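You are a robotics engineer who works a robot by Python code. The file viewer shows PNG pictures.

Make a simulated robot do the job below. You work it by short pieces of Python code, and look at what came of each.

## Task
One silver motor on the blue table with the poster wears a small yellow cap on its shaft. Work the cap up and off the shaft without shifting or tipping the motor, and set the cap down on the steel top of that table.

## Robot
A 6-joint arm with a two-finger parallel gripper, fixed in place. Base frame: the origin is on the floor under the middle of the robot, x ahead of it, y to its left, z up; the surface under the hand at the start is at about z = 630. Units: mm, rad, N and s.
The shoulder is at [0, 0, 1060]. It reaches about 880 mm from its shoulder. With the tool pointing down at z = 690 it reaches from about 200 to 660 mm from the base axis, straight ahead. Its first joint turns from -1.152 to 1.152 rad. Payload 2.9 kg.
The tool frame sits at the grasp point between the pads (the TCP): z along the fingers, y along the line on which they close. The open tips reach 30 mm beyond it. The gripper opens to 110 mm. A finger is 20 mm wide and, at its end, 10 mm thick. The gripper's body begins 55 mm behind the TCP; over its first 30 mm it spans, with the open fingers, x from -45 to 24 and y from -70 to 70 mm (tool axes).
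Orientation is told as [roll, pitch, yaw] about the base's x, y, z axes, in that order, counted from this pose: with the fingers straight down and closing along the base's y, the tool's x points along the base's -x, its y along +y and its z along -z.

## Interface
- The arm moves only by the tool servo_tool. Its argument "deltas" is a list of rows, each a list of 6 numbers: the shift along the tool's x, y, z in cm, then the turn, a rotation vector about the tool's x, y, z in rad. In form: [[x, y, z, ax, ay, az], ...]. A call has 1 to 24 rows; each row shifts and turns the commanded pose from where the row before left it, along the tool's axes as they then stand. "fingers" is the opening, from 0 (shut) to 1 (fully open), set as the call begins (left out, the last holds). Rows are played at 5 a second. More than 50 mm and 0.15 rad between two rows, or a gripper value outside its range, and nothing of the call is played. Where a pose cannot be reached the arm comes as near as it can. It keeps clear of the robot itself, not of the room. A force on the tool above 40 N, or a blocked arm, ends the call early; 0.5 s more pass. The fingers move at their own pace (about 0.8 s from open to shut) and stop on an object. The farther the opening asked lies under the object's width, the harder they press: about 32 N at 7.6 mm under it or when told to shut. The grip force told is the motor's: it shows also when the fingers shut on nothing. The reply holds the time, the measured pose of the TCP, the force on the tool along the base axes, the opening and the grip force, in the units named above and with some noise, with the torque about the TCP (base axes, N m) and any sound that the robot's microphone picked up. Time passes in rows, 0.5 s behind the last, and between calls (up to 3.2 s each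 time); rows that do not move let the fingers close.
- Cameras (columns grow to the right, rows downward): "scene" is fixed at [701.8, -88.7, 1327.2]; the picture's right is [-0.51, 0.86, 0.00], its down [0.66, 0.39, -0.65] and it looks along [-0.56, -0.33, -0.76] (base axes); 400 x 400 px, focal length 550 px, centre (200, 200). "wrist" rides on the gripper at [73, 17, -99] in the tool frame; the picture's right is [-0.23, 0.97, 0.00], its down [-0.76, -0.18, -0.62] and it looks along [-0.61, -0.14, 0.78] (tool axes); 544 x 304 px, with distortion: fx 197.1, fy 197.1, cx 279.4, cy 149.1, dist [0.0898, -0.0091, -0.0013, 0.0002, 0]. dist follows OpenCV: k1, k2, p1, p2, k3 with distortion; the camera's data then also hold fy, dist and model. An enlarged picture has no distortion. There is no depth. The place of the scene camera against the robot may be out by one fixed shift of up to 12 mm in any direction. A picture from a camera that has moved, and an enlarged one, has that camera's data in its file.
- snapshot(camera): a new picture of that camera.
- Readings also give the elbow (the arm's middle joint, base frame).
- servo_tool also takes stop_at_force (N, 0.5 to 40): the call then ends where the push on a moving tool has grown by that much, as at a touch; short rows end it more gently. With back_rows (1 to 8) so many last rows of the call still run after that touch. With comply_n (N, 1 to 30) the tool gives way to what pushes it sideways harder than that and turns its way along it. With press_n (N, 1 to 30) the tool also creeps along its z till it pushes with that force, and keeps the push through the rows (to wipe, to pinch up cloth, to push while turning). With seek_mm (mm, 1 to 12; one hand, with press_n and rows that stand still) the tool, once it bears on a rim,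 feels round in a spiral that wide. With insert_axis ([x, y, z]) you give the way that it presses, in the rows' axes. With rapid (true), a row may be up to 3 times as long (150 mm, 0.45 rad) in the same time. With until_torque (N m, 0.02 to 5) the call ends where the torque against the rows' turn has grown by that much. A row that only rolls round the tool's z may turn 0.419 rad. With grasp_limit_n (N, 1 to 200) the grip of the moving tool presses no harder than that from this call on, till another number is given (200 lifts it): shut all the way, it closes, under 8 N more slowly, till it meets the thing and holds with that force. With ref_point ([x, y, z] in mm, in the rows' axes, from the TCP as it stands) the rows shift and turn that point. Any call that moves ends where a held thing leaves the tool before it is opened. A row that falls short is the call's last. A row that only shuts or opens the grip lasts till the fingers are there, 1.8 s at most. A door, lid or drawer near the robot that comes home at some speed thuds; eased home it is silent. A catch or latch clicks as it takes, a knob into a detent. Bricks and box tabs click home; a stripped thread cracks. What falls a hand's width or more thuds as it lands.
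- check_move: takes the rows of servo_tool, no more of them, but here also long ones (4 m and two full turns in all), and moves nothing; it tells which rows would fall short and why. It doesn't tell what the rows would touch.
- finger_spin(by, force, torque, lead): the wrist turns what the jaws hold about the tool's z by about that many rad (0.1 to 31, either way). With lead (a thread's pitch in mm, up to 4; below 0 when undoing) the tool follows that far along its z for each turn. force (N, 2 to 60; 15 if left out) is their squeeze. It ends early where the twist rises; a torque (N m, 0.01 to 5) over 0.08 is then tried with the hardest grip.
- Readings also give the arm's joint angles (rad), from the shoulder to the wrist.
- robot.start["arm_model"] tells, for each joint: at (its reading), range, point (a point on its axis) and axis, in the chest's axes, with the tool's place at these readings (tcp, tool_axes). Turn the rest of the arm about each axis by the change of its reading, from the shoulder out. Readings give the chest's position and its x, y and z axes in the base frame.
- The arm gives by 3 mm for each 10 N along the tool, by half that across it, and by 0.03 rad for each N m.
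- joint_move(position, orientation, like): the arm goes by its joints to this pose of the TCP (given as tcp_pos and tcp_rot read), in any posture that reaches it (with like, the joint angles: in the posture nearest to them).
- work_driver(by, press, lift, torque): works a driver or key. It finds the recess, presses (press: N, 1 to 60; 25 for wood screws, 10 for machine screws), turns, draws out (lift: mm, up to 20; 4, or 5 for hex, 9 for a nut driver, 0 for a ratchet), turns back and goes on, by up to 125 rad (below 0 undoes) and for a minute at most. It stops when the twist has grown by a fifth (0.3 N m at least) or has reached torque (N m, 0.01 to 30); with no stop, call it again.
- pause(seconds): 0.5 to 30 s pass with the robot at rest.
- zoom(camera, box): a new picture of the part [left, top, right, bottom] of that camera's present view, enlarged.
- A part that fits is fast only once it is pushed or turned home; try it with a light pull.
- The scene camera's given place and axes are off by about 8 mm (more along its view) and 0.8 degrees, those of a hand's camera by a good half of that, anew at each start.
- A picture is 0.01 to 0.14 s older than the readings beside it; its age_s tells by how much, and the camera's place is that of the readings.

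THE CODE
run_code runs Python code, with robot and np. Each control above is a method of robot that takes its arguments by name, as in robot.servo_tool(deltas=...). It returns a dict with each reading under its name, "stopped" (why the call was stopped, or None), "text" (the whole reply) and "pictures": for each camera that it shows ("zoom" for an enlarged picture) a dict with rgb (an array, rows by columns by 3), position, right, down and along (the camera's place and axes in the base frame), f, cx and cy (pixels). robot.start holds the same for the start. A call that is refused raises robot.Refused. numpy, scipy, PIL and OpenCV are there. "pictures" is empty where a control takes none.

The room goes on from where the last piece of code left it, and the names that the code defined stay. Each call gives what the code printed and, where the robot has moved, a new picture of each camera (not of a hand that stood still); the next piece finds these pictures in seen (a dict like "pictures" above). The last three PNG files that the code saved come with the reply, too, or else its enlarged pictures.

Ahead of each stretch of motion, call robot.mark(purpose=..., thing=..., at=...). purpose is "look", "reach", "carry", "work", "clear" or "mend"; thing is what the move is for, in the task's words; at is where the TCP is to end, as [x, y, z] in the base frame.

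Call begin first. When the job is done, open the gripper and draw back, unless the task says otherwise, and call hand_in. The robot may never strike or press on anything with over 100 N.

Request:
begin()

```text
The code runs in /workdir/runs/start0.
time: 0.0
tcp_pos: [402.6, -278.2, 932.0]
tcp_rot: [0.002, 0.001, 0.0]
contact_force: [-0.2, 0.6, -0.3]
ft_torque: [0.04, 0.01, -0.02]
grip_width: 109.8
finger_force: 0.1
joint angles: [0.606, 0.654, 0.0, 1.698, 0.0, 0.787, -0.606]
elbow: [202.4, -139.8, 1329.1]
chest position: [0.8, 0.7, 1060.3]
chest axes: [[1.0, 0.0, 0.0], [0.0, 1.0, 0.0], [0.0, 0.0, 1.0]]
at 0 s; pictures: scene, wrist
```

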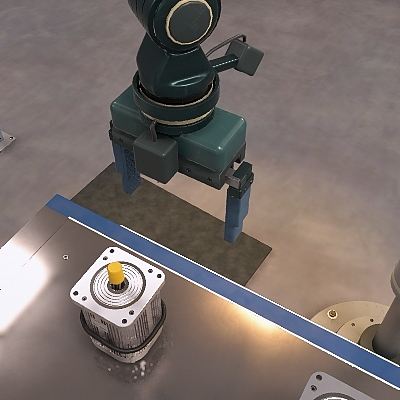

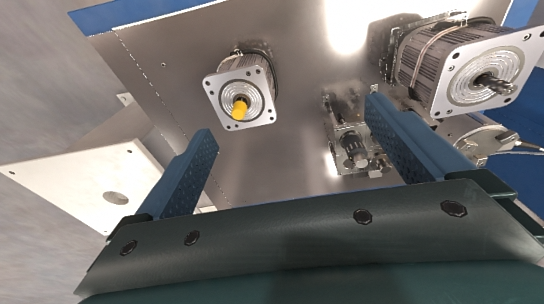

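```python
import numpy as np
from PIL import Image
s=robot.start
print({k:v for k,v in s.items() if k not in('pictures',)})
for k,p in s['pictures'].items():
    print(k,{a:b for a,b in p.items() if a!='rgb'})
z1=robot.zoom(camera='scene',box=[60,235,180,385])
z2=robot.zoom(camera='wrist',box=[190,45,290,140])
for i,z in enumerate((z1,z2)):
    p=z['pictures']['zoom']; print({a:b for a,b in p.items() if a!='rgb'},p['rgb'].shape)
    Image.fromarray(p['rgb']).save(f'z{i}.png')
```

```text
{'stopped': None, 'text': 'time: 0.0\ntcp_pos: [402.6, -278.2, 932.0]\ntcp_rot: [0.002, 0.001, 0.0]\ncontact_force: [-0.2, 0.6, -0.3]\nft_torque: [0.04, 0.01, -0.02]\ngrip_width: 109.8\nfinger_force: 0.1\njoint angles: [0.606, 0.654, 0.0, 1.698, 0.0, 0.787, -0.606]\nelbow: [202.4, -139.8, 1329.1]\nchest position: [0.8, 0.7, 1060.3]\nchest axes: [[1.0, 0.0, 0.0], [0.0, 1.0, 0.0], [0.0, 0.0, 1.0]]', 'time': 0.0, 'tcp_pos': [402.6, -278.2, 932.0], 'tcp_rot': [0.002, 0.001, 0.0], 'contact_force': [-0.2, 0.6, -0.3], 'ft_torque': [0.04, 0.01, -0.02], 'grip_width': 109.8, 'finger_force': 0.1, 'joint angles': [0.606, 0.654, 0.0, 1.698, 0.0, 0.787, -0.606], 'elbow': [202.4, -139.8, 1329.1], 'chest position': [0.8, 0.7, 1060.3], 'chest axes': [[1.0, 0.0, 0.0], [0.0, 1.0, 0.0], [0.0, 0.0, 1.0]], 'arm_model': {'at': [0.60545, 0.65537, 0.0, 1.69855, -0.00017, 0.78767, -0.60528], 'range': [[-1.11701, 1.11701], [-1.46608, 2.05949], [0.0, 0.0], [0.03491, 2.56563], [-1.46608, 1.46608], [-2.00713, 2.00713], [-3.00197, 3.00197]], 'point': [[0.0, 0.0, -119.0], [0.0, 0.0, 0.0], [55.2, -38.2, 87.3], [203.0, -140.5, 273.4], [366.8, -253.9, 116.1], [402.1, -278.3, 73.3], [402.1, -278.3, 7.3]], 'axis': [[0.0, 0.0, -1.0], [0.5691, 0.8223, 0.0], [0.0, 0.0, 0.0], [0.5691, 0.8223, 0.0], [-0.5801, 0.4015, -0.7087],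 [0.569, 0.8224, 0.0001], [0.0, 0.0001, -1.0]], 'slides': [False, False, False, False, False, False, False], 'tcp': [402.2, -278.3, -127.7], 'tool_axes': [[-1.0, 0.0, 0.0], [0.0, 1.0, 0.0001], [0.0, 0.0001, -1.0]]}}
scene {'position': array([ 701.8,  -88.7, 1327.2]), 'right': array([-0.51  ,  0.8602,  0.    ]), 'down': array([ 0.6555,  0.3887, -0.6475]), 'along': array([-0.5569, -0.3302, -0.7621]), 'f': 549.5, 'cx': 200.0, 'cy': 200.0, 'age_s': 0.106}
wrist {'position': array([ 329.2, -261.2, 1032.5]), 'right': array([2.281e-01, 9.736e-01, 8.000e-04]), 'down': array([ 0.7614, -0.179 ,  0.6231]), 'along': array([ 0.6068, -0.1415, -0.7822]), 'f': 197.1, 'cx': 279.4, 'cy': 149.1, 'fy': 197.1, 'dist': array([ 0.0898, -0.0091, -0.0013,  0.0002,  0.    ]), 'model': 'radial', 'age_s': 0.054}
{'position': array([ 701.8,  -88.7, 1327.2]), 'right': array([-0.51  ,  0.8602,  0.    ]), 'down': array([ 0.6555,  0.3887, -0.6475]), 'along': array([-0.5569, -0.3302, -0.7621]), 'f': 1465.3, 'cx': 413.3, 'cy': -93.3, 'age_s': 0.106} (400, 400, 3)
{'position': array([ 329.2, -261.2, 1032.5]), 'right': array([2.281e-01, 9.736e-01, 8.000e-04]), 'down': array([ 0.7614, -0.179 ,  0.6231]), 'along': array([ 0.6068, -0.1415, -0.7822]), 'f': 653.2, 'cx': 400.0, 'cy': 336.5, 'age_s': 0.054} (307, 544, 3)
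at 0 s; pictures: z0.png, z1.png
```

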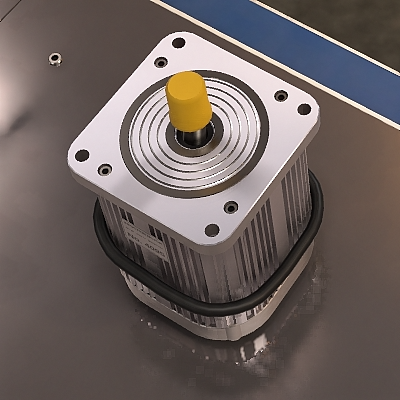

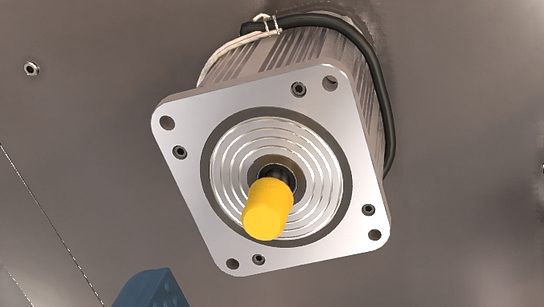

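```python
def ray(p,u,v):
    d=p['along']+p['right']*(u-p['cx'])/p['f']+p['down']*(v-p['cy'])/p.get('fy',p['f'])
    return np.array(p['position'],float),d/np.linalg.norm(d)
def tri(*rs):
    A=np.zeros((3,3));b=np.zeros(3)
    for o,d in rs:
        M=np.eye(3)-np.outer(d,d);A+=M;b+=M@o
    x=np.linalg.solve(A,b)
    return x,[np.linalg.norm(np.cross(x-o,d)) for o,d in rs]
def atz(r,z):
    o,d=r;return o+d*(z-o[2])/d[2]
def proj(p,x):
    d=np.array(x)-p['position'];w=d@p['along']
    return p['cx']+p['f']*(d@p['right'])/w,p['cy']+p.get('fy',p['f'])*(d@p['down'])/w
np.set_printoptions(precision=2,suppress=True)
S=z1['pictures']['zoom'];W=z2['pictures']['zoom']
pairs={'captop':((184,85),(262,223)),'hA':((178,43),(232,264)),'hB':((304,109),(374,235)),'hC':((211,230),(330,83)),'hD':((82,156),(167,122)),'nut':((55,59),(31,68))}
for k,(a,b) in pairs.items():
    print(k,tri(ray(S,*a),ray(W,*b)))
for a in [(178,43),(304,109),(211,230),(82,156)]:
    print([ (tri(ray(S,*a),ray(W,*b))[0].round(0),round(tri(ray(S,*a),ray(W,*b))[1][0],1)) for b in [(232,264),(374,235),(330,83),(167,122)]])
z3=robot.zoom(camera='scene',box=[84,245,151,312])
z4=robot.zoom(camera='wrist',box=[196,80,286,131])
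for i,z in enumerate((z3,z4)):
    p=z['pictures']['zoom']; print({a:b for a,b in p.items() if a!='rgb'},p['rgb'].shape)
    Image.fromarray(p['rgb']).resize((p['rgb'].shape[1]*2,p['rgb'].shape[0]*2),Image.LANCZOS).save(f'z{i}.png')
```

```text
captop (array([ 447.35, -351.96,  788.29]), [np.float64(3.9030703104099693), np.float64(3.9030703104098547)])
hA (array([ 445.83, -355.3 ,  818.63]), [np.float64(0.6065574014957662), np.float64(0.6065574014958928)])
hB (array([ 445.51, -295.69,  817.38]), [np.float64(2.854478453169185), np.float64(2.854478453169197)])
hC (array([ 442.58, -343.01,  651.04]), [np.float64(16.825048486612435), np.float64(16.825048486612495)])
hD (array([ 441.27, -441.94,  637.88]), [np.float64(8.162170187810904), np.float64(8.162170187811077)])
nut (array([ 394.28, -507.96,  624.84]), [np.float64(3.6612535121090715), np.float64(3.6612535121090453)])
[(array([ 446., -355.,  819.]), np.float64(0.6)), (array([ 450., -320.,  834.]), np.float64(25.9)), (array([ 417., -339.,  781.]), np.float64(36.7)), (array([ 410., -390.,  746.]), np.float64(3.7))]
[(array([ 440., -323.,  820.]), np.float64(28.8)), (array([ 446., -296.,  817.]), np.float64(2.9)), (array([ 410., -315.,  749.]), np.float64(5.0)), (array([ 405., -351.,  752.]), np.float64(29.8))]
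[(array([ 478., -353.,  749.]), np.float64(29.7)), (array([ 484., -315.,  752.]), np.float64(4.8)), (array([ 443., -343.,  651.]), np.float64(16.8)), (array([ 437., -398.,  641.]), np.float64(31.2))]
[(array([ 484., -388.,  750.]), np.float64(3.4)), (array([ 487., -339.,  778.]), np.float64(36.1)), (array([ 448., -364.,  706.]), np.float64(51.9)), (array([ 441., -442.,  638.]), np.float64(8.2))]
{'position': array([ 701.8,  -88.7, 1327.2]), 'right': array([-0.51,  0.86,  0.  ]), 'down': array([ 0.66,  0.39, -0.65]), 'along': array([-0.56, -0.33, -0.76]), 'f': 3280.6, 'cx': 692.5, 'cy': -268.7, 'age_s': 0.106} (400, 400, 3)
{'position': array([ 329.2, -261.2, 1032.5]), 'right': array([0.23, 0.97, 0.  ]), 'down': array([ 0.76, -0.18,  0.62]), 'along': array([ 0.61, -0.14, -0.78]), 'f': 1199.7, 'cx': 501.7, 'cy': 415.5, 'age_s': 0.054} (307, 544, 3)
at 0 s; pictures: z0.png, z1.png
```

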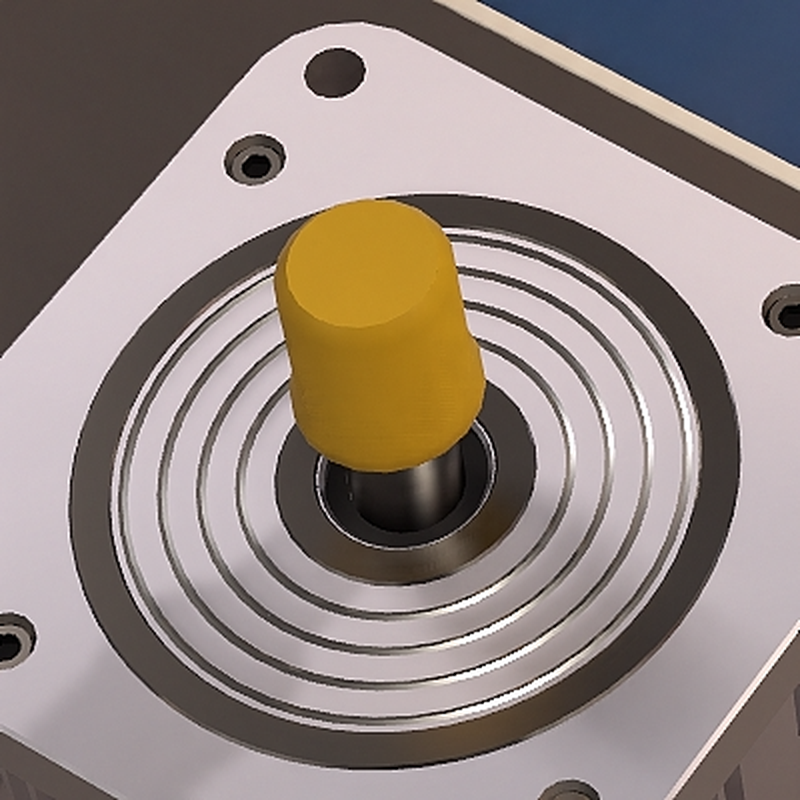

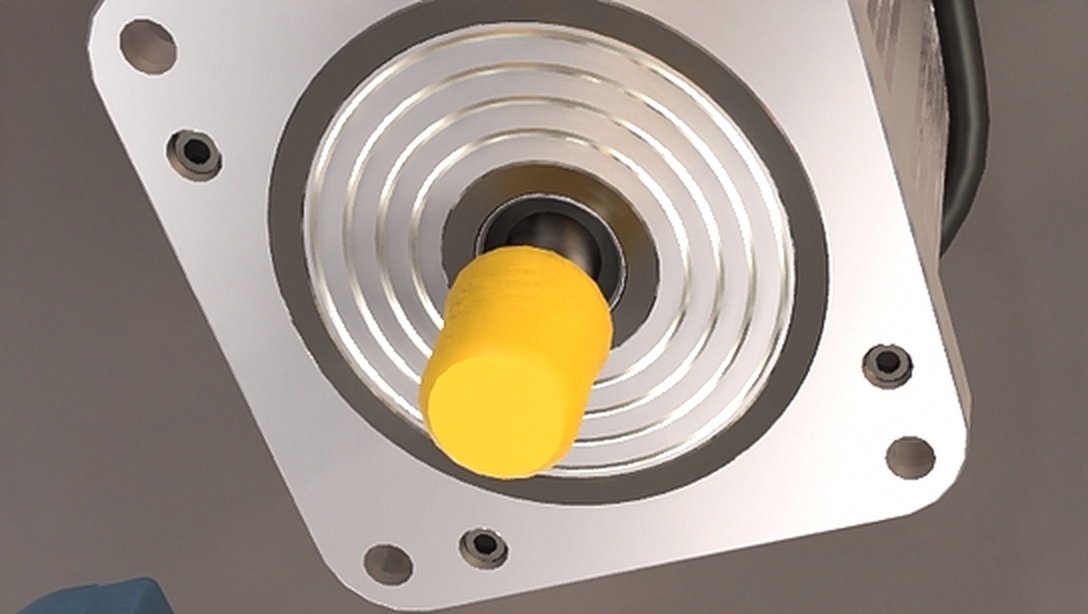

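```python
S2=z3['pictures']['zoom'];W2=z4['pictures']['zoom']
def zz(cam,box,name,sc=2):
    p=robot.zoom(camera=cam,box=box)['pictures']['zoom']
    Image.fromarray(p['rgb']).resize((p['rgb'].shape[1]*sc,p['rgb'].shape[0]*sc),Image.LANCZOS).save(name)
    return p
SF1=zz('scene',[95,135,165,205],'a.png')
SF2=zz('scene',[200,180,270,250],'b.png')
WF=zz('wrist',[130,50,450,230],'c.png',3)
tcp=np.array([402.6,-278.2,932.0])
for P,sc in((SF1,2),(SF2,2),(WF,3)):
    print()
    for sy in(-1,1):
        for sx in(-1,1):
            print(sx,sy,[ (np.array(proj(P,tcp+[10*sx,yy*sy,-30]))*sc).round(0) for yy in(55,65)])
```

```text
-1 -1 [array([627., 499.]), array([537., 458.])]
1 -1 [array([503., 640.]), array([412., 597.])]
-1 1 [array([1688.,  979.]), array([1791., 1026.])]
1 1 [array([1577., 1140.]), array([1682., 1189.])]

-1 -1 [array([-573.,  -15.]), array([-663.,  -56.])]
1 -1 [array([-697.,  125.]), array([-788.,   83.])]
-1 1 [array([488., 465.]), array([591., 512.])]
1 1 [array([377., 626.]), array([482., 674.])]

-1 -1 [array([388., 367.]), array([325., 381.])]
1 -1 [array([445., 474.]), array([387., 485.])]
-1 1 [array([1158.,  202.]), array([1237.,  185.])]
1 1 [array([1158.,  333.]), array([1230.,  319.])]
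at 0 s; pictures: a.png, b.png, c.png
```

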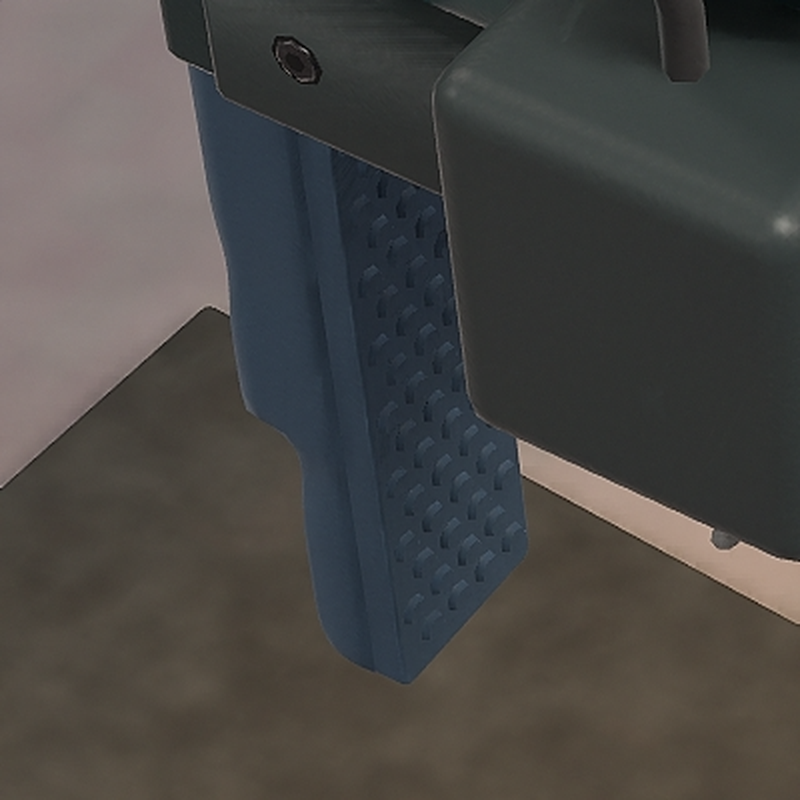

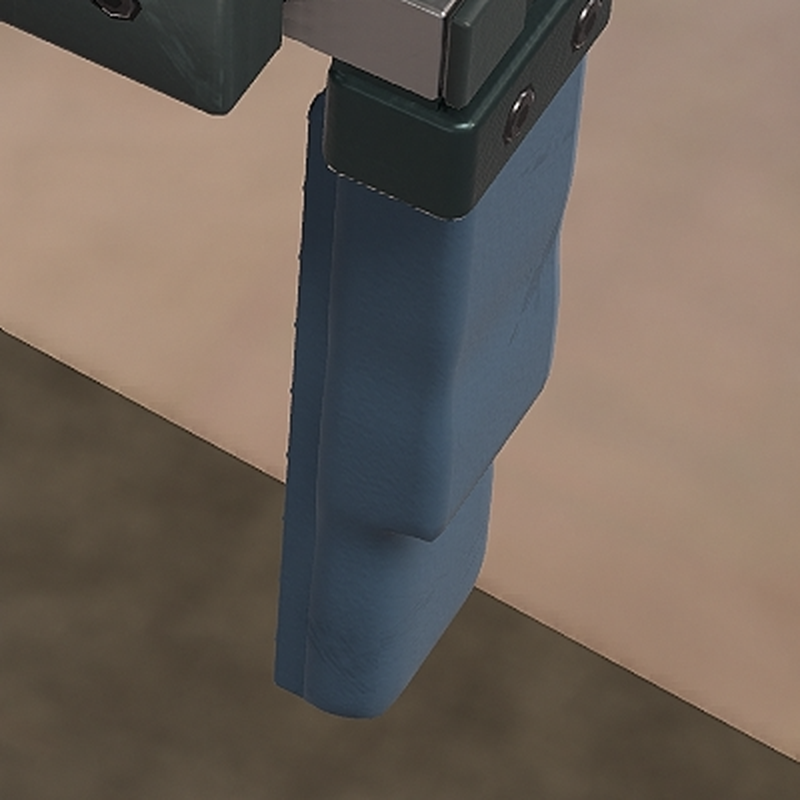

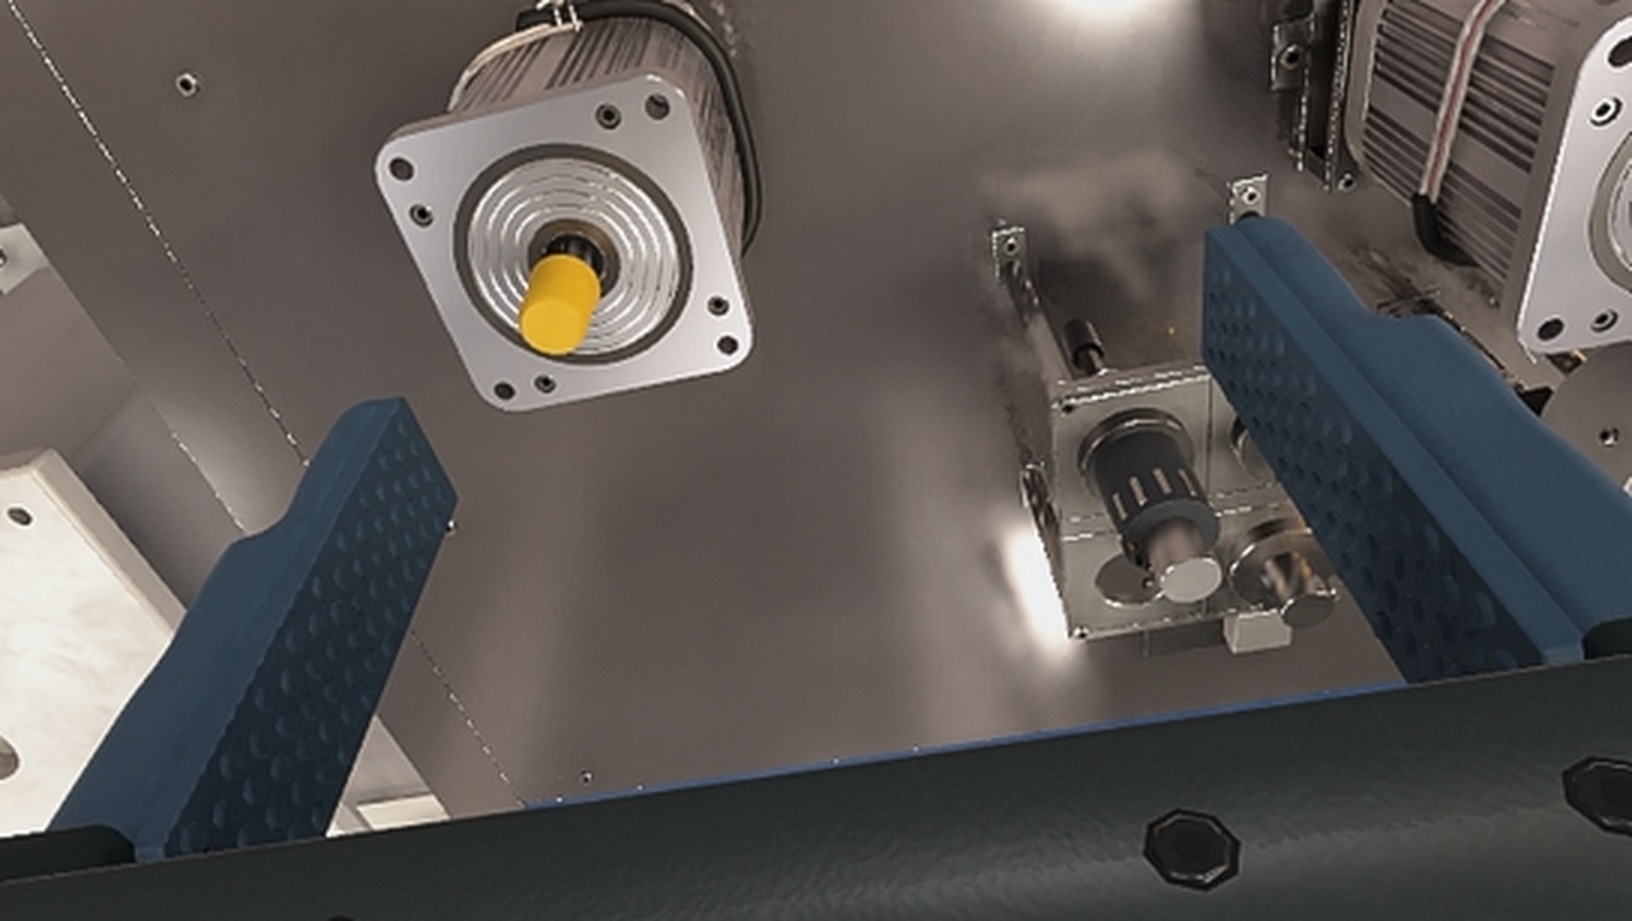

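```python
from scipy.optimize import least_squares
from scipy.spatial.transform import Rotation as Rot
R0=np.diag([-1.,1,-1])
def Rtool(r): return Rot.from_euler('xyz',r['tcp_rot']).as_matrix()@R0
pose0=(np.array(s['tcp_pos']),Rtool(s))
obs=[] # cam, pic, pose, name or fixed point, u,v, sigma(px)
def add(cam,P,pose,pt,u,v,sc=1,sig=1.0): obs.append((cam,P,pose,pt,u/sc,v/sc,sig))
def tip(pose,sx,sy,w=110): return ('tip',pose,sx,sy,w)
add('s',SF1,pose0,tip(pose0,-1,-1),528,555,2,3);add('s',SF1,pose0,tip(pose0,1,-1),408,686,2,3);add('s',SF2,pose0,tip(pose0,1,1),275,683,2,3)
for (sx,sy),uv in zip([(-1,-1),(1,-1),(-1,1),(1,1)],[(402,398),(458,499),(1207,229),(1204,361)]): add('w',WF,pose0,tip(pose0,sx,sy),*uv,3,1.2)
for n,a,b in [('h1',(178,43),(167,122)),('h2',(304,109),(330,83)),('h3',(211,230),(374,235)),('h4',(82,156),(232,264)),('nut',(55,59),(31,68)),
              ('s1',(160.5,63),(180,152)),('s2',(282,96),(298,89)),('s3',(231,207),(368,210)),('s4',(105,170),(258,259))]:
    add('s',S,pose0,n,*a);add('w',W,pose0,n,*b)
add('s',S2,pose0,'cap',364,264,2,1.5);add('w',W2,pose0,'cap',497,416,2,1.5)
def cam(c,P,pose,x):
    Q=dict(P)
    if c=='s': dR=Rot.from_rotvec(x[3:6]).as_matrix();dp=x[0:3]
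    else: dR=Rot.from_rotvec(pose[1]@x[9:12]).as_matrix();dp=pose[1]@x[6:9]
    Q['position']=P['position']+dp
    for k in('right','down','along'):Q[k]=dR@P[k]
    return Q
def solve():
    names=sorted({o[3] for o in obs if isinstance(o[3],str)})
    x0=np.zeros(14+3*len(names))
    for i,n in enumerate(names): x0[14+3*i:17+3*i]=tri(*[ray(o[1],o[4],o[5]) for o in obs if isinstance(o[3],str) and o[3]==n])[0]
    def res(x):
        pts={n:x[14+3*i:17+3*i] for i,n in enumerate(names)}
        r=[]
        for c,P,pose,pt,u,v,sig in obs:
            X=pts[pt] if isinstance(pt,str) else pt[1][0]+pt[1][1]@np.array([-pt[2]*(10+x[13]),pt[3]*pt[4]/2,30+x[12]])
            a,b=proj(cam(c,P,pose,x),X);r+=[(a-u)/sig,(b-v)/sig]
        r+=list(x[0:3]/8)+list(x[3:6]/0.01)+list(x[6:9]/3.5)+list(x[9:12]/0.006)+[x[12]/1.0,x[13]/0.7]
        hz=np.array([pts[h][2] for h in('h1','h2','h3','h4')]);r+=list((hz-hz.mean())/0.3)
        return np.array(r)
    f=least_squares(res,x0,x_scale='jac');x=f.x
    sd=np.sqrt(np.diag(np.linalg.inv(f.jac.T@f.jac)))
    pts={n:x[14+3*i:17+3*i] for i,n in enumerate(names)}
    print('cost',f.cost,'scene',x[:3],x[3:6]*57.3,'wrist',x[6:9],x[9:12]*57.3,x[12:14])
    for i,n in enumerate(names):print(n,pts[n],sd[14+3*i:17+3*i])
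    print('centre',np.mean([pts[h] for h in('h1','h2','h3','h4')],0));print(f.fun.round(1))
    return x,pts
X,pts=solve()
```

```text
cost 5.328335678534931 scene [-6.55  2.18  3.14] [0.43 0.23 0.01] wrist [ 0.86 -3.05  6.64] [0.28 0.13 0.04] [-0.49 -0.38]
cap [ 439.58 -348.27  792.81] [0.67 0.75 1.65]
h1 [ 403.51 -384.2   754.43] [0.85 1.12 2.03]
h2 [ 403.64 -312.41  754.48] [0.79 0.78 2.01]
h3 [ 475.7  -312.9   754.44] [0.92 0.84 2.  ]
h4 [ 475.53 -384.34  754.44] [0.96 1.17 2.02]
nut [ 389.12 -498.11  637.22] [1.48 3.03 4.59]
s1 [ 416.98 -384.57  754.25] [0.86 1.18 2.23]
s2 [ 402.92 -325.51  754.51] [0.79 0.86 2.13]
s3 [ 462.23 -312.04  754.65] [0.88 0.83 2.01]
s4 [ 475.83 -371.07  754.2 ] [0.95 1.1  2.13]
centre [ 439.6  -348.46  754.45]
[ 0.1 -0.5 -0.2  0.4  0.2 -0.1  0.3 -0.4  0.2  0.4 -0.1  0.3 -0.4 -0.4
  0.3  0.1 -0.2  0.2 -0.   0.2 -0.1 -0.1  0.3  0.1 -0.3  0.2 -0.  -0.1
  0.1  0.   0.1  0.1 -0.1  0.1  0.1  0.1 -0.1  0.1 -0.8 -0.3  0.6 -0.4
 -0.1 -0.   0.1 -0.   0.   0.  -0.   0.   0.   0.  -0.   0.  -0.8  0.3
  0.4  0.7  0.4  0.   0.2 -0.9  1.9  0.8  0.4  0.1 -0.5 -0.5 -0.1  0.1
 -0.  -0. ]
at 0 s; pictures: none, as the robot has not moved
```

```python
import cv2
def overlay(c,P,pose,circles,name,sc=2):
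    Q=cam(c,P,pose,X);im=cv2.resize(P['rgb'],None,fx=sc,fy=sc,interpolation=cv2.INTER_CUBIC)
    for (x,y,z),r in circles:
        for t in np.linspace(0,6.283,48):
            u,v=proj(Q,[x+r*np.cos(t),y+r*np.sin(t),z]);cv2.circle(im,(int(u*sc),int(v*sc)),1,(255,0,0),-1)
    Image.fromarray(im).save(name)
c=pts['cap']
overlay('s',S2,pose0,[(c,7.5),(c-[0,0,3],8.8),(c-[0,0,24],9.6)],'a.png')
P=s['pictures']['wrist'];Q=cam('w',P,pose0,X)
xs=np.arange(800,250,-0.6);ys=np.arange(100,-650,-0.6)
G=np.stack(list(np.meshgrid(xs,ys,indexing='ij'))+[np.full((len(xs),len(ys)),633.)],-1)
def rect(Q,dist=None):
    D=G-Q['position'];w=D@Q['along'];a=D@Q['right']/w;b=D@Q['down']/w
    if dist is not None:
        r2=a*a+b*b;k=1+dist[0]*r2+dist[1]*r2*r2;a*=k;b*=k
    im=cv2.remap(Q['rgb'],(Q['cx']+Q['f']*a-.5).astype('f4'),(Q['cy']+Q['f']*b-.5).astype('f4'),cv2.INTER_CUBIC)
    for x in range(300,800,100):
        r=int((800-x)/.6);cv2.line(im,(0,r),(len(ys),r),(0,255,0),1);cv2.putText(im,str(x),(2,r-2),0,.5,(0,255,0))
    for y in range(-600,100,100):
        r=int((100-y)/.6);cv2.line(im,(r,0),(r,len(xs)),(0,255,0),1);cv2.putText(im,str(y),(r+2,14),0,.5,(0,255,0))
    return im
Image.fromarray(rect(Q,P['dist'])).save('b.png')
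Image.fromarray(rect(cam('s',s['pictures']['scene'],pose0,X))).save('c.png')
```

```text
at 0 s; pictures: a.png, b.png, c.png
```

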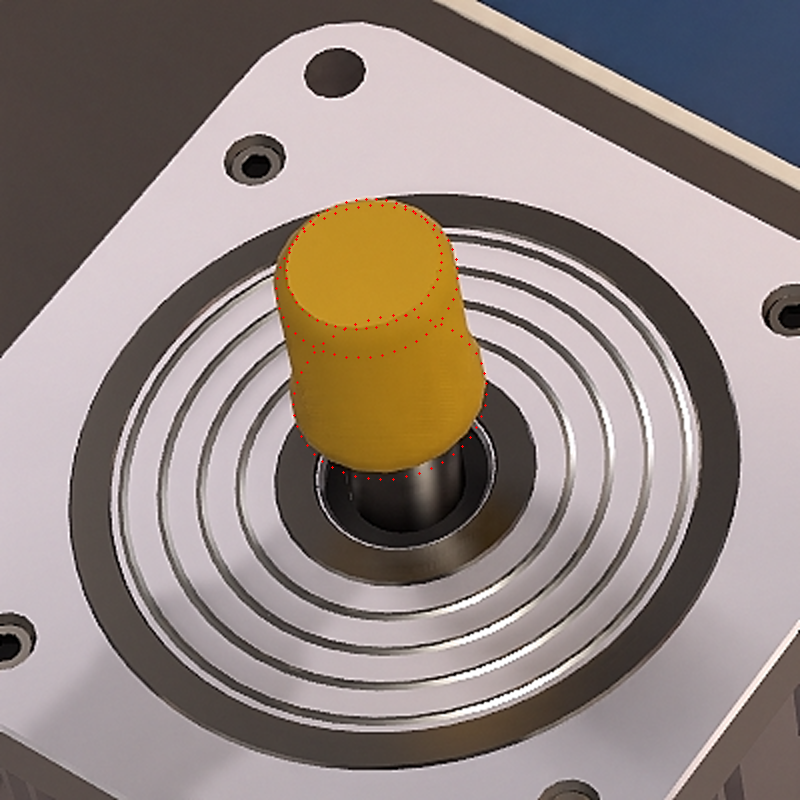

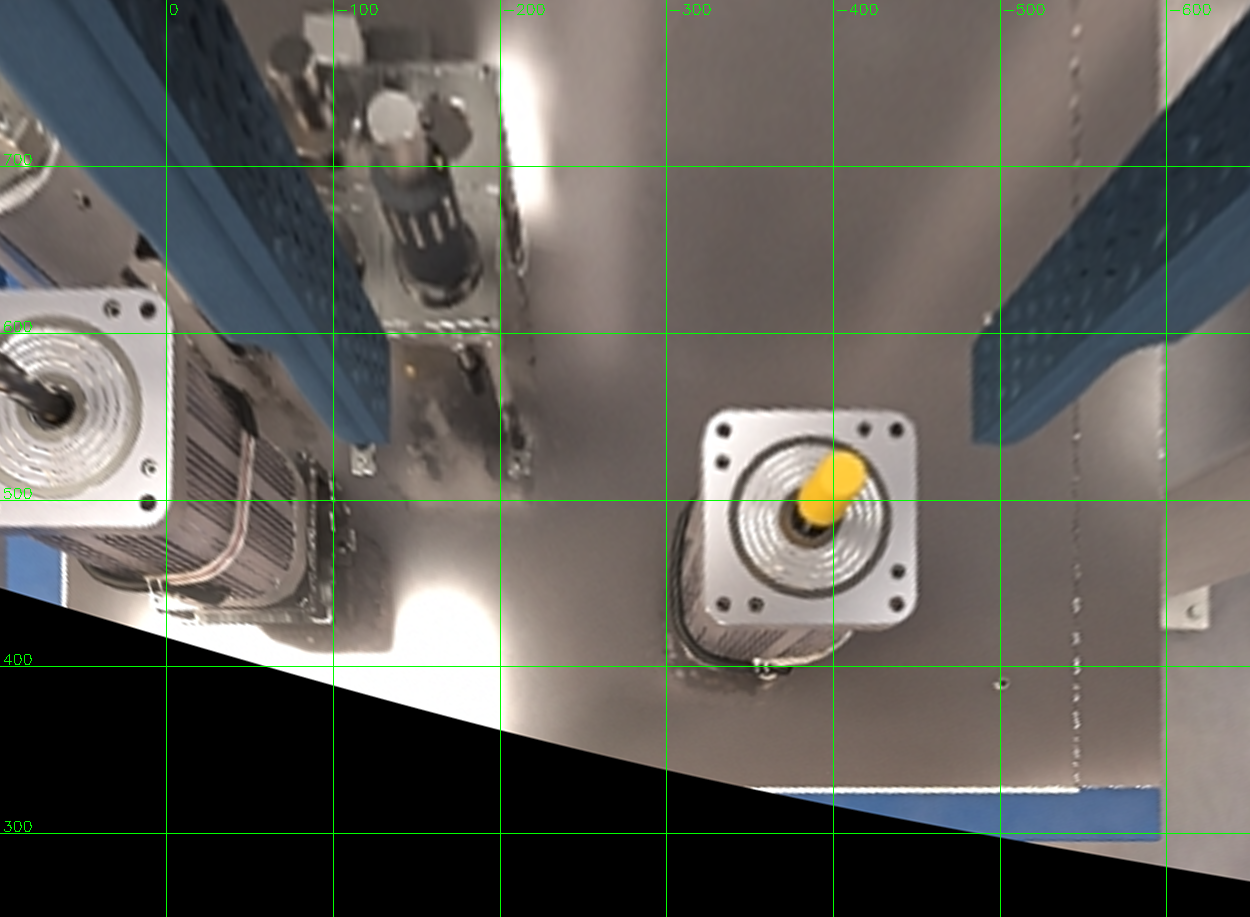

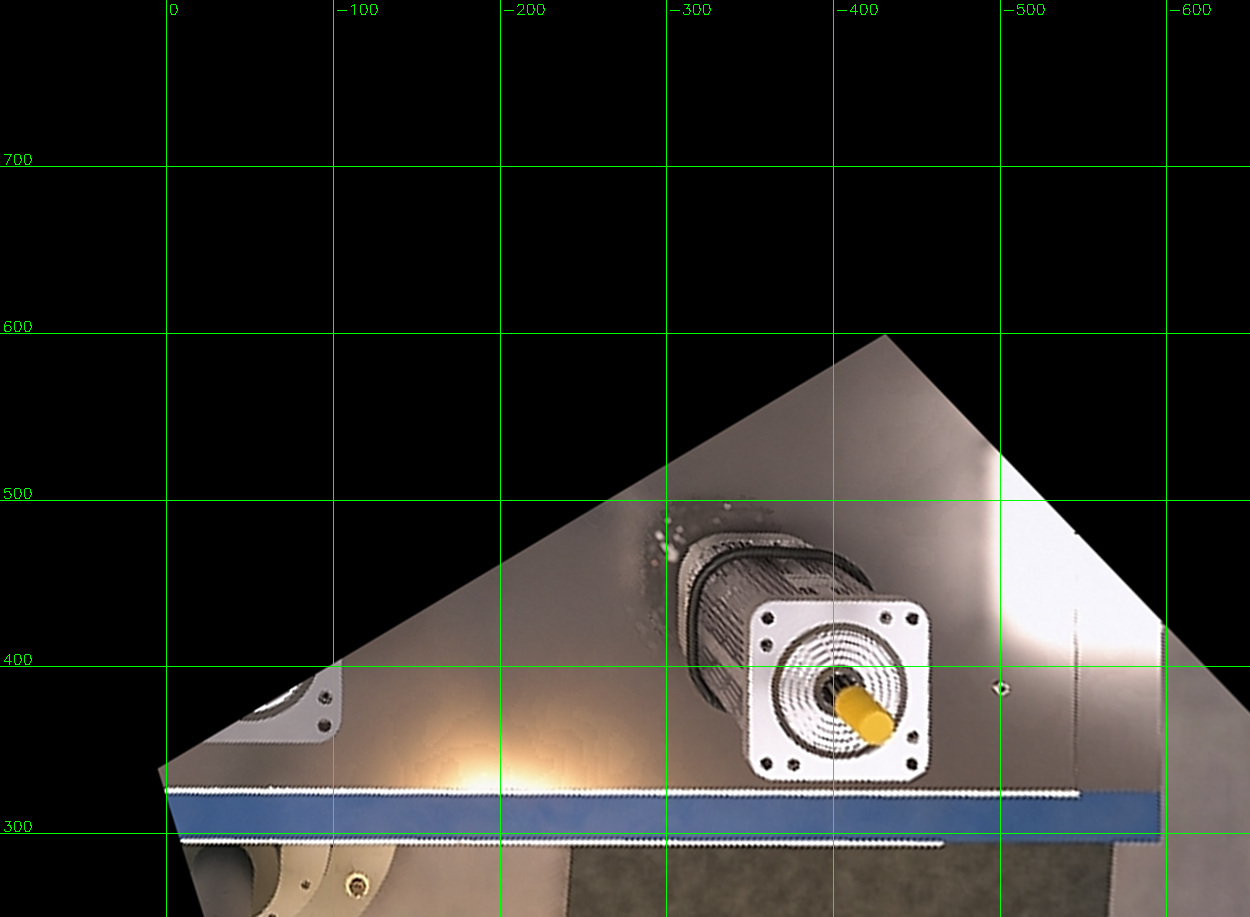

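```python
cmd=[np.array([402.6,-278.2,932.0]),R0.copy()]
def Rz(a): return Rot.from_euler('z',a).as_matrix()@R0
def rows_for(poses,start=None):
    p,R=start or cmd;out=[]
    for q,Rq in poses:
        out.append([float(v) for v in list(R.T@(np.array(q)-p)/10)+list(Rot.from_matrix(R.T@Rq).as_rotvec())]);p,R=np.array(q,float),Rq
    return out
def go(poses,**k):
    r=robot.servo_tool(deltas=rows_for(poses),**k)
    if r['stopped']: cmd[:]=[np.array(r['tcp_pos']),Rtool(r)]
    else: cmd[:]=[np.array(poses[-1][0],float),poses[-1][1]]
    print(r['text']);return r
sm=lambda t:(lambda t:t*t*(3-2*t))(np.clip(t,0,1))
a=cmd[0].copy();b=np.array([439.6,-348.3,838.])
path=[(np.r_[a[:2]+(b-a)[:2]*sm(t/0.85),a[2]+(b-a)[2]*sm(t)],R0) for t in np.linspace(0,1,9)[1:]]
print(robot.check_move(deltas=rows_for(path))['text'])
robot.mark(purpose='reach',thing='yellow cap',at=[439.6,-348.3,803])
r=go(path,fingers=0.36)
pose1=(np.array(r['tcp_pos']),Rtool(r))
S3=zz('scene',[55,215,175,335],'a.png')
W3=zz('wrist',[190,45,370,165],'b.png',3)
```

```text
every row is in reach
time: 2.0
tcp_pos: [438.0, -347.8, 838.2]
tcp_rot: [0.004, 0.001, 0.0]
contact_force: [-0.6, 0.0, 0.5]
ft_torque: [0.01, 0.02, 0.03]
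grip_width: 39.3
finger_force: 0.0
joint angles: [0.672, 0.974, 0.0, 1.391, -0.002, 0.778, -0.672]
elbow: [248.5, -201.2, 1241.7]
joints allow a turn about the tool's z of: [3.665, -2.269]
chest position: [0.8, 0.7, 1060.3]
chest axes: [[1.0, 0.0, 0.0], [0.0, 1.0, 0.0], [0.0, 0.0, 1.0]]
at 2 s; pictures: scene, wrist, a.png, b.png
```

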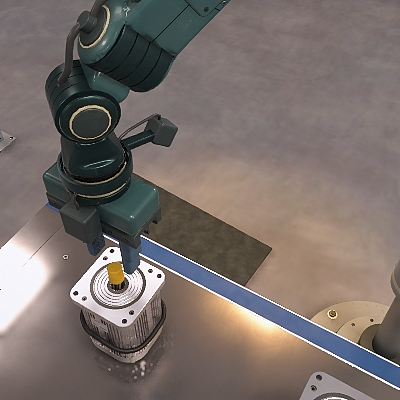

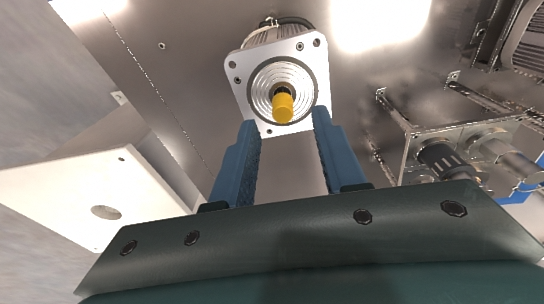

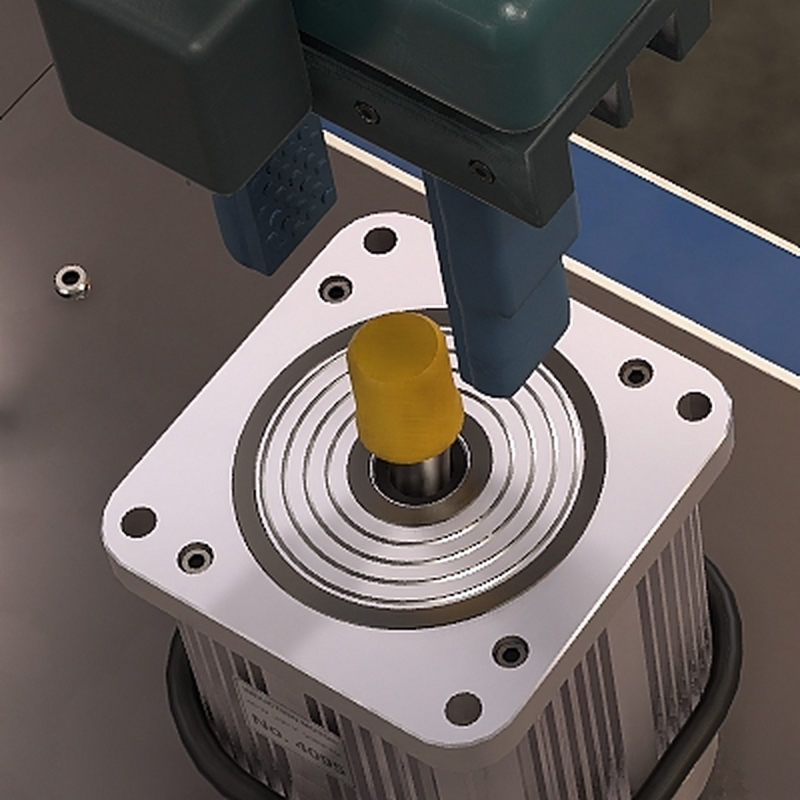

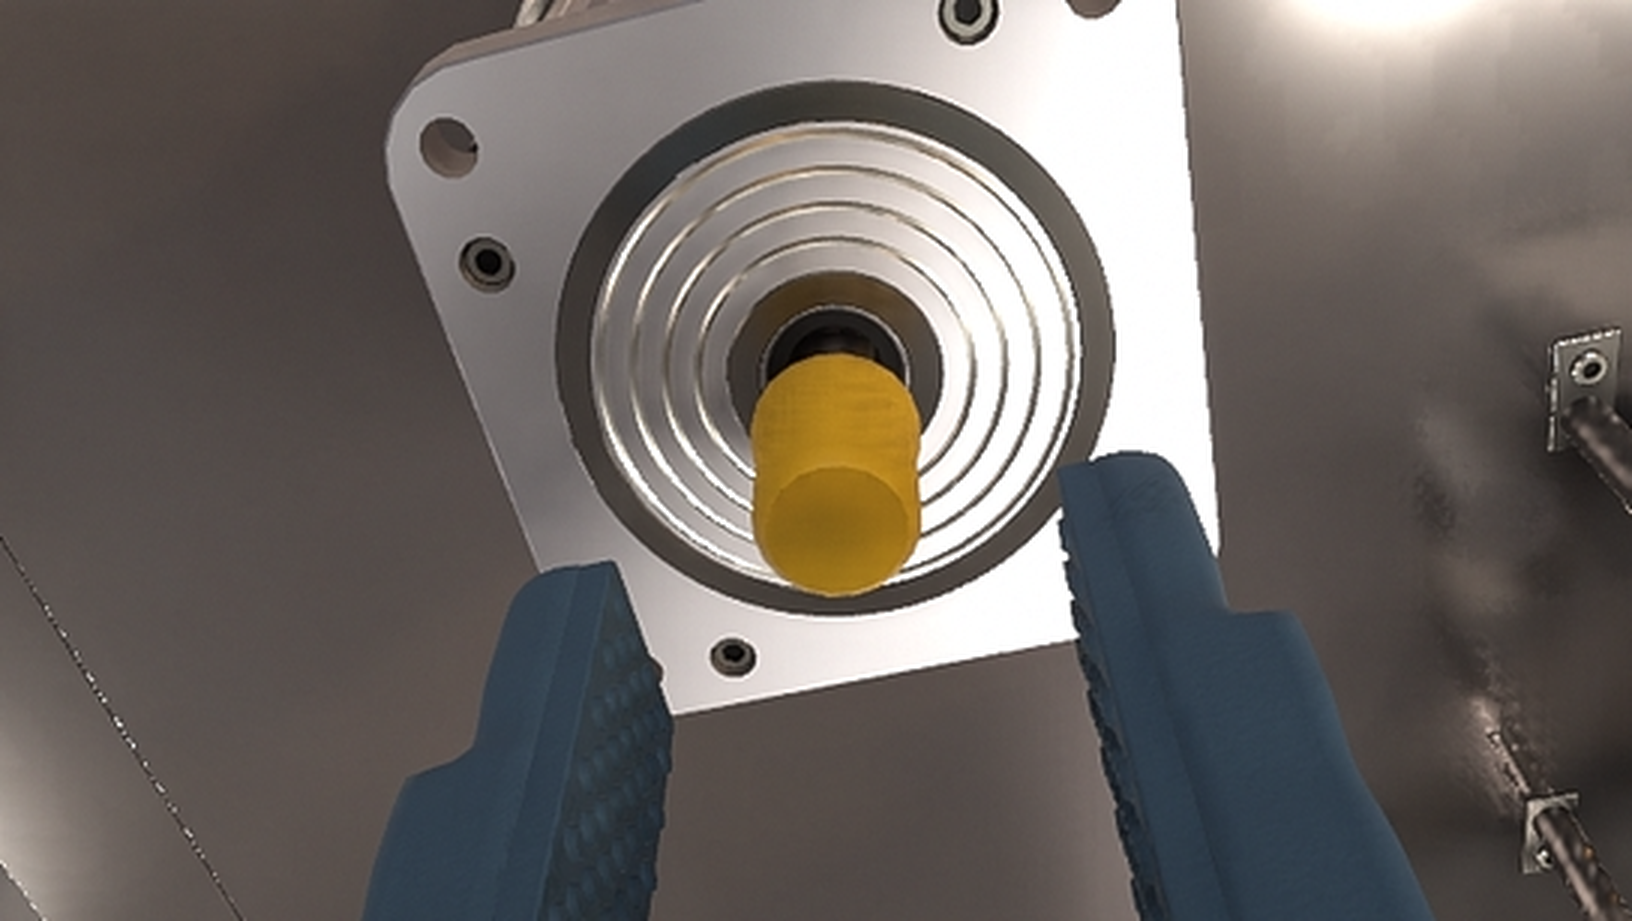

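```python
print(W3['position'],pose1[1].T@(W3['position']-pose1[0]),pose0[1].T@(W['position']-pose0[0]),r['pictures'].get('wrist',{}).get('position'))
print(pose1[1].T@W3['along']*100,pose0[1].T@W['along']*100)
w=39.4
add('s',S3,pose1,tip(pose1,-1,-1,w),337,202,2,2);add('s',S3,pose1,tip(pose1,1,-1,w),269,276,2,2);add('s',S3,pose1,tip(pose1,1,1,w),461,378,2,2)
add('w',W3,pose1,tip(pose1,-1,-1,w),613,561,3,1.5);add('w',W3,pose1,tip(pose1,1,-1,w),674,716,3,1.5);add('w',W3,pose1,tip(pose1,-1,1,w),1058,466,3,1.5)
for n,uv in [('cap',(835,532)),('h1',(449,148)),('s1',(488,264)),('s2',(968,13)),('s4',(733,657))]: add('w',W3,pose1,n,*uv,3,1)
for n,uv in [('cap',(395,346)),('h1',(380,240)),('h2',(694,406)),('h3',(463,708)),('h4',(139,522))]: add('s',S3,pose1,n,*uv,2,1)
X,pts=solve()
```

```text
[ 365.3 -330.4  938.5] [  72.8    17.8  -100.16] [  73.5    17.2  -100.39] None
[-60.75 -14.39  78.11] [-60.76 -14.31  78.13]
cost 13.679097485522705 scene [-9.55  3.57  5.21] [ 0.37 -0.15  0.15] wrist [ 0.82 -3.09  6.54] [0.33 0.18 0.05] [-0.45 -0.59]
cap [ 439.86 -349.19  791.51] [0.3  0.28 1.13]
h1 [ 403.92 -385.08  753.  ] [0.35 0.43 1.28]
h2 [ 403.95 -312.98  753.02] [0.44 0.42 1.28]
h3 [ 476.13 -313.42  753.06] [0.48 0.42 1.28]
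h4 [ 476.07 -385.28  753.04] [0.46 0.5  1.28]
nut [ 389.52 -501.25  632.69] [0.7  1.5  2.72]
s1 [ 417.37 -385.62  752.43] [0.39 0.48 1.44]
s2 [ 403.48 -326.49  752.7 ] [0.38 0.35 1.38]
s3 [ 462.74 -312.6   753.27] [0.51 0.48 1.42]
s4 [ 476.41 -371.92  752.66] [0.48 0.42 1.31]
centre [ 440.02 -349.19  753.03]
[ 0.1 -0.5  0.2 -0.   0.1 -0.3  0.9 -0.2  0.4 -0.   0.2  0.7 -0.1 -0.8
  0.6 -0.2  0.2  0.6  0.2  0.1 -0.1  0.1  0.6  0.  -0.3 -0.   0.1 -0.3
  0.1 -0.1 -0.  -0.   0.  -0.   0.2  0.1  0.1 -0.1 -1.4 -0.1  0.2  0.4
 -0.  -0.   0.  -0.   0.2  0.1  0.1 -0.2 -0.5 -0.3 -0.7 -0.4  0.5 -0.2
  0.9  0.5 -0.5 -0.   0.7 -1.   0.1  1.1 -2.1  0.4  0.8  0.2 -0.3 -0.2
 -0.2  0.2  0.5 -0.8 -0.2  0.2  0.3  0.5 -0.1  0.1 -0.1 -0.  -0.3  0.2
 -0.2  0.2 -1.2  0.4  0.7  0.6 -0.3  0.3  0.2 -0.9  1.9  1.   0.5  0.2
 -0.4 -0.8 -0.1 -0.   0.1  0. ]
at 2 s; pictures: none, as the robot has not moved
```

```python
a=cmd[0].copy();b=np.array([441.1,-349.7,802.])
robot.mark(purpose='reach',thing='yellow cap',at=[439.9,-349.2,802])
r=go([(np.r_[a[:2]+(b-a)[:2]*sm(t/0.7),a[2]+(b-a)[2]*sm(t)],R0) for t in np.linspace(0,1,6)[1:]])
S4=zz('scene',[55,215,175,335],'a.png')
W4=zz('wrist',[190,65,370,185],'b.png',2)
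pose2=(np.array(r['tcp_pos']),Rtool(r))
overlay('w',W4,pose2,[([*pose2[0][:2],791.5],7.5),([*pose2[0][:2],769],9.6)],'b.png')
```

```text
time: 3.4
tcp_pos: [439.9, -350.0, 802.2]
tcp_rot: [0.002, 0.001, 0.0]
contact_force: [0.4, 1.0, -0.2]
ft_torque: [0.01, 0.0, -0.01]
grip_width: 39.3
finger_force: 0.0
joint angles: [0.672, 1.049, 0.0, 1.365, 0.0, 0.73, -0.672]
elbow: [259.6, -207.4, 1217.9]
joints allow a turn about the tool's z of: [3.665, -2.269]
chest position: [0.8, 0.7, 1060.3]
chest axes: [[1.0, 0.0, 0.0], [0.0, 1.0, 0.0], [0.0, 0.0, 1.0]]
at 3 s; pictures: scene, wrist, a.png, b.png
```

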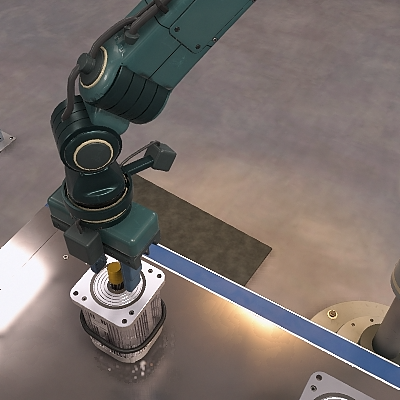

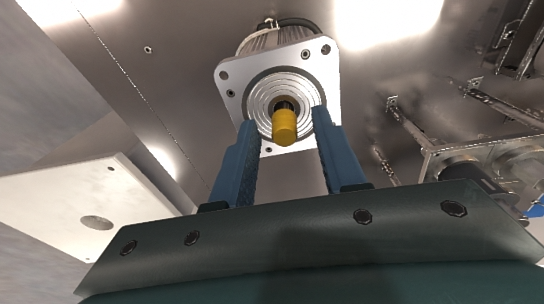

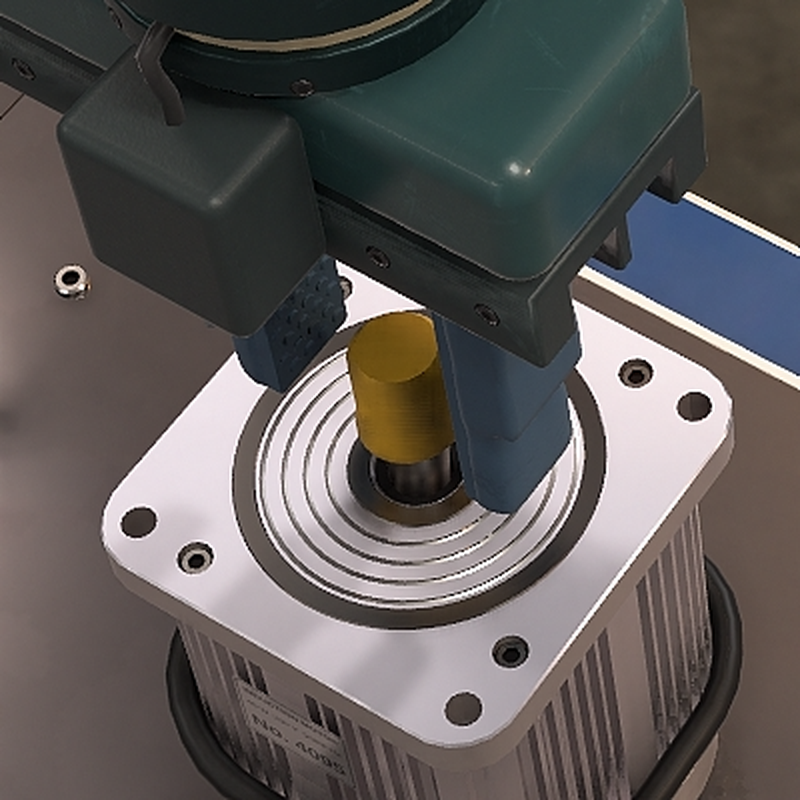

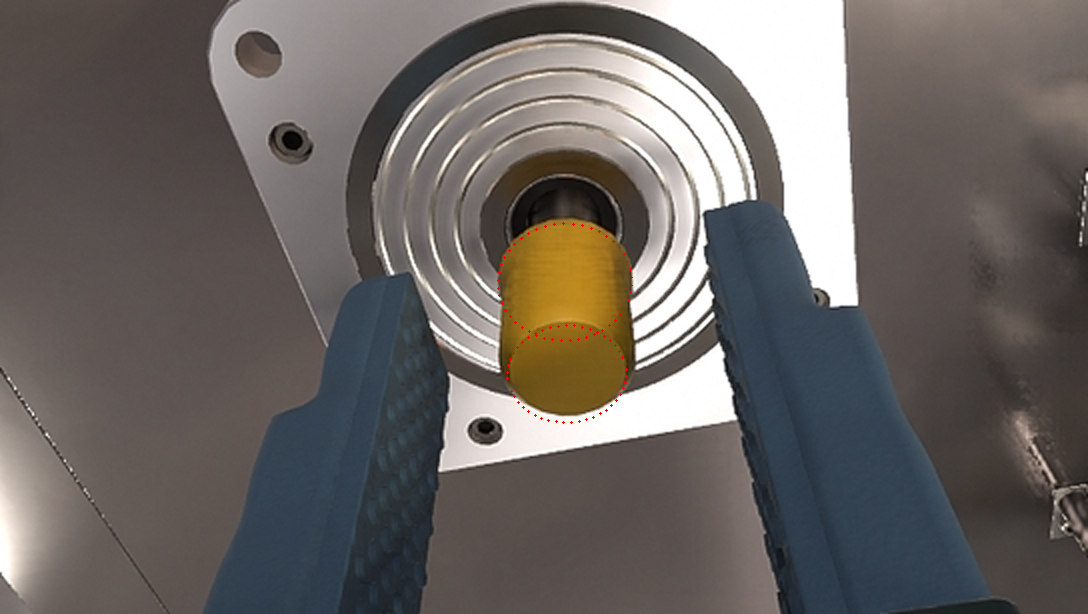

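```python
robot.mark(purpose='reach',thing='yellow cap',at=[439.9,-349.5,802])
b=cmd[0]+[-0.2,0.4,0]
r=go([(b,R0)]*5,fingers=0,grasp_limit_n=25)
S5=zz('scene',[55,215,175,335],'a.png')
W5=zz('wrist',[190,65,370,185],'b.png',2)
```

```text
time: 5.4
tcp_pos: [439.9, -350.2, 802.0]
tcp_rot: [0.002, 0.001, 0.0]
contact_force: [-0.5, -0.3, 0.6]
mean force: [0.08, 0.01, 0.25]
ft_torque: [0.0, -0.03, -0.01]
grip_width: 18.6
finger_force: 25.3
joint angles: [0.672, 1.049, 0.0, 1.363, 0.0, 0.73, -0.672]
elbow: [259.6, -207.4, 1217.9]
joints allow a turn about the tool's z of: [3.665, -2.269]
chest position: [0.8, 0.7, 1060.3]
chest axes: [[1.0, 0.0, 0.0], [0.0, 1.0, 0.0], [0.0, 0.0, 1.0]]
at 5 s; pictures: scene, wrist, a.png, b.png
```

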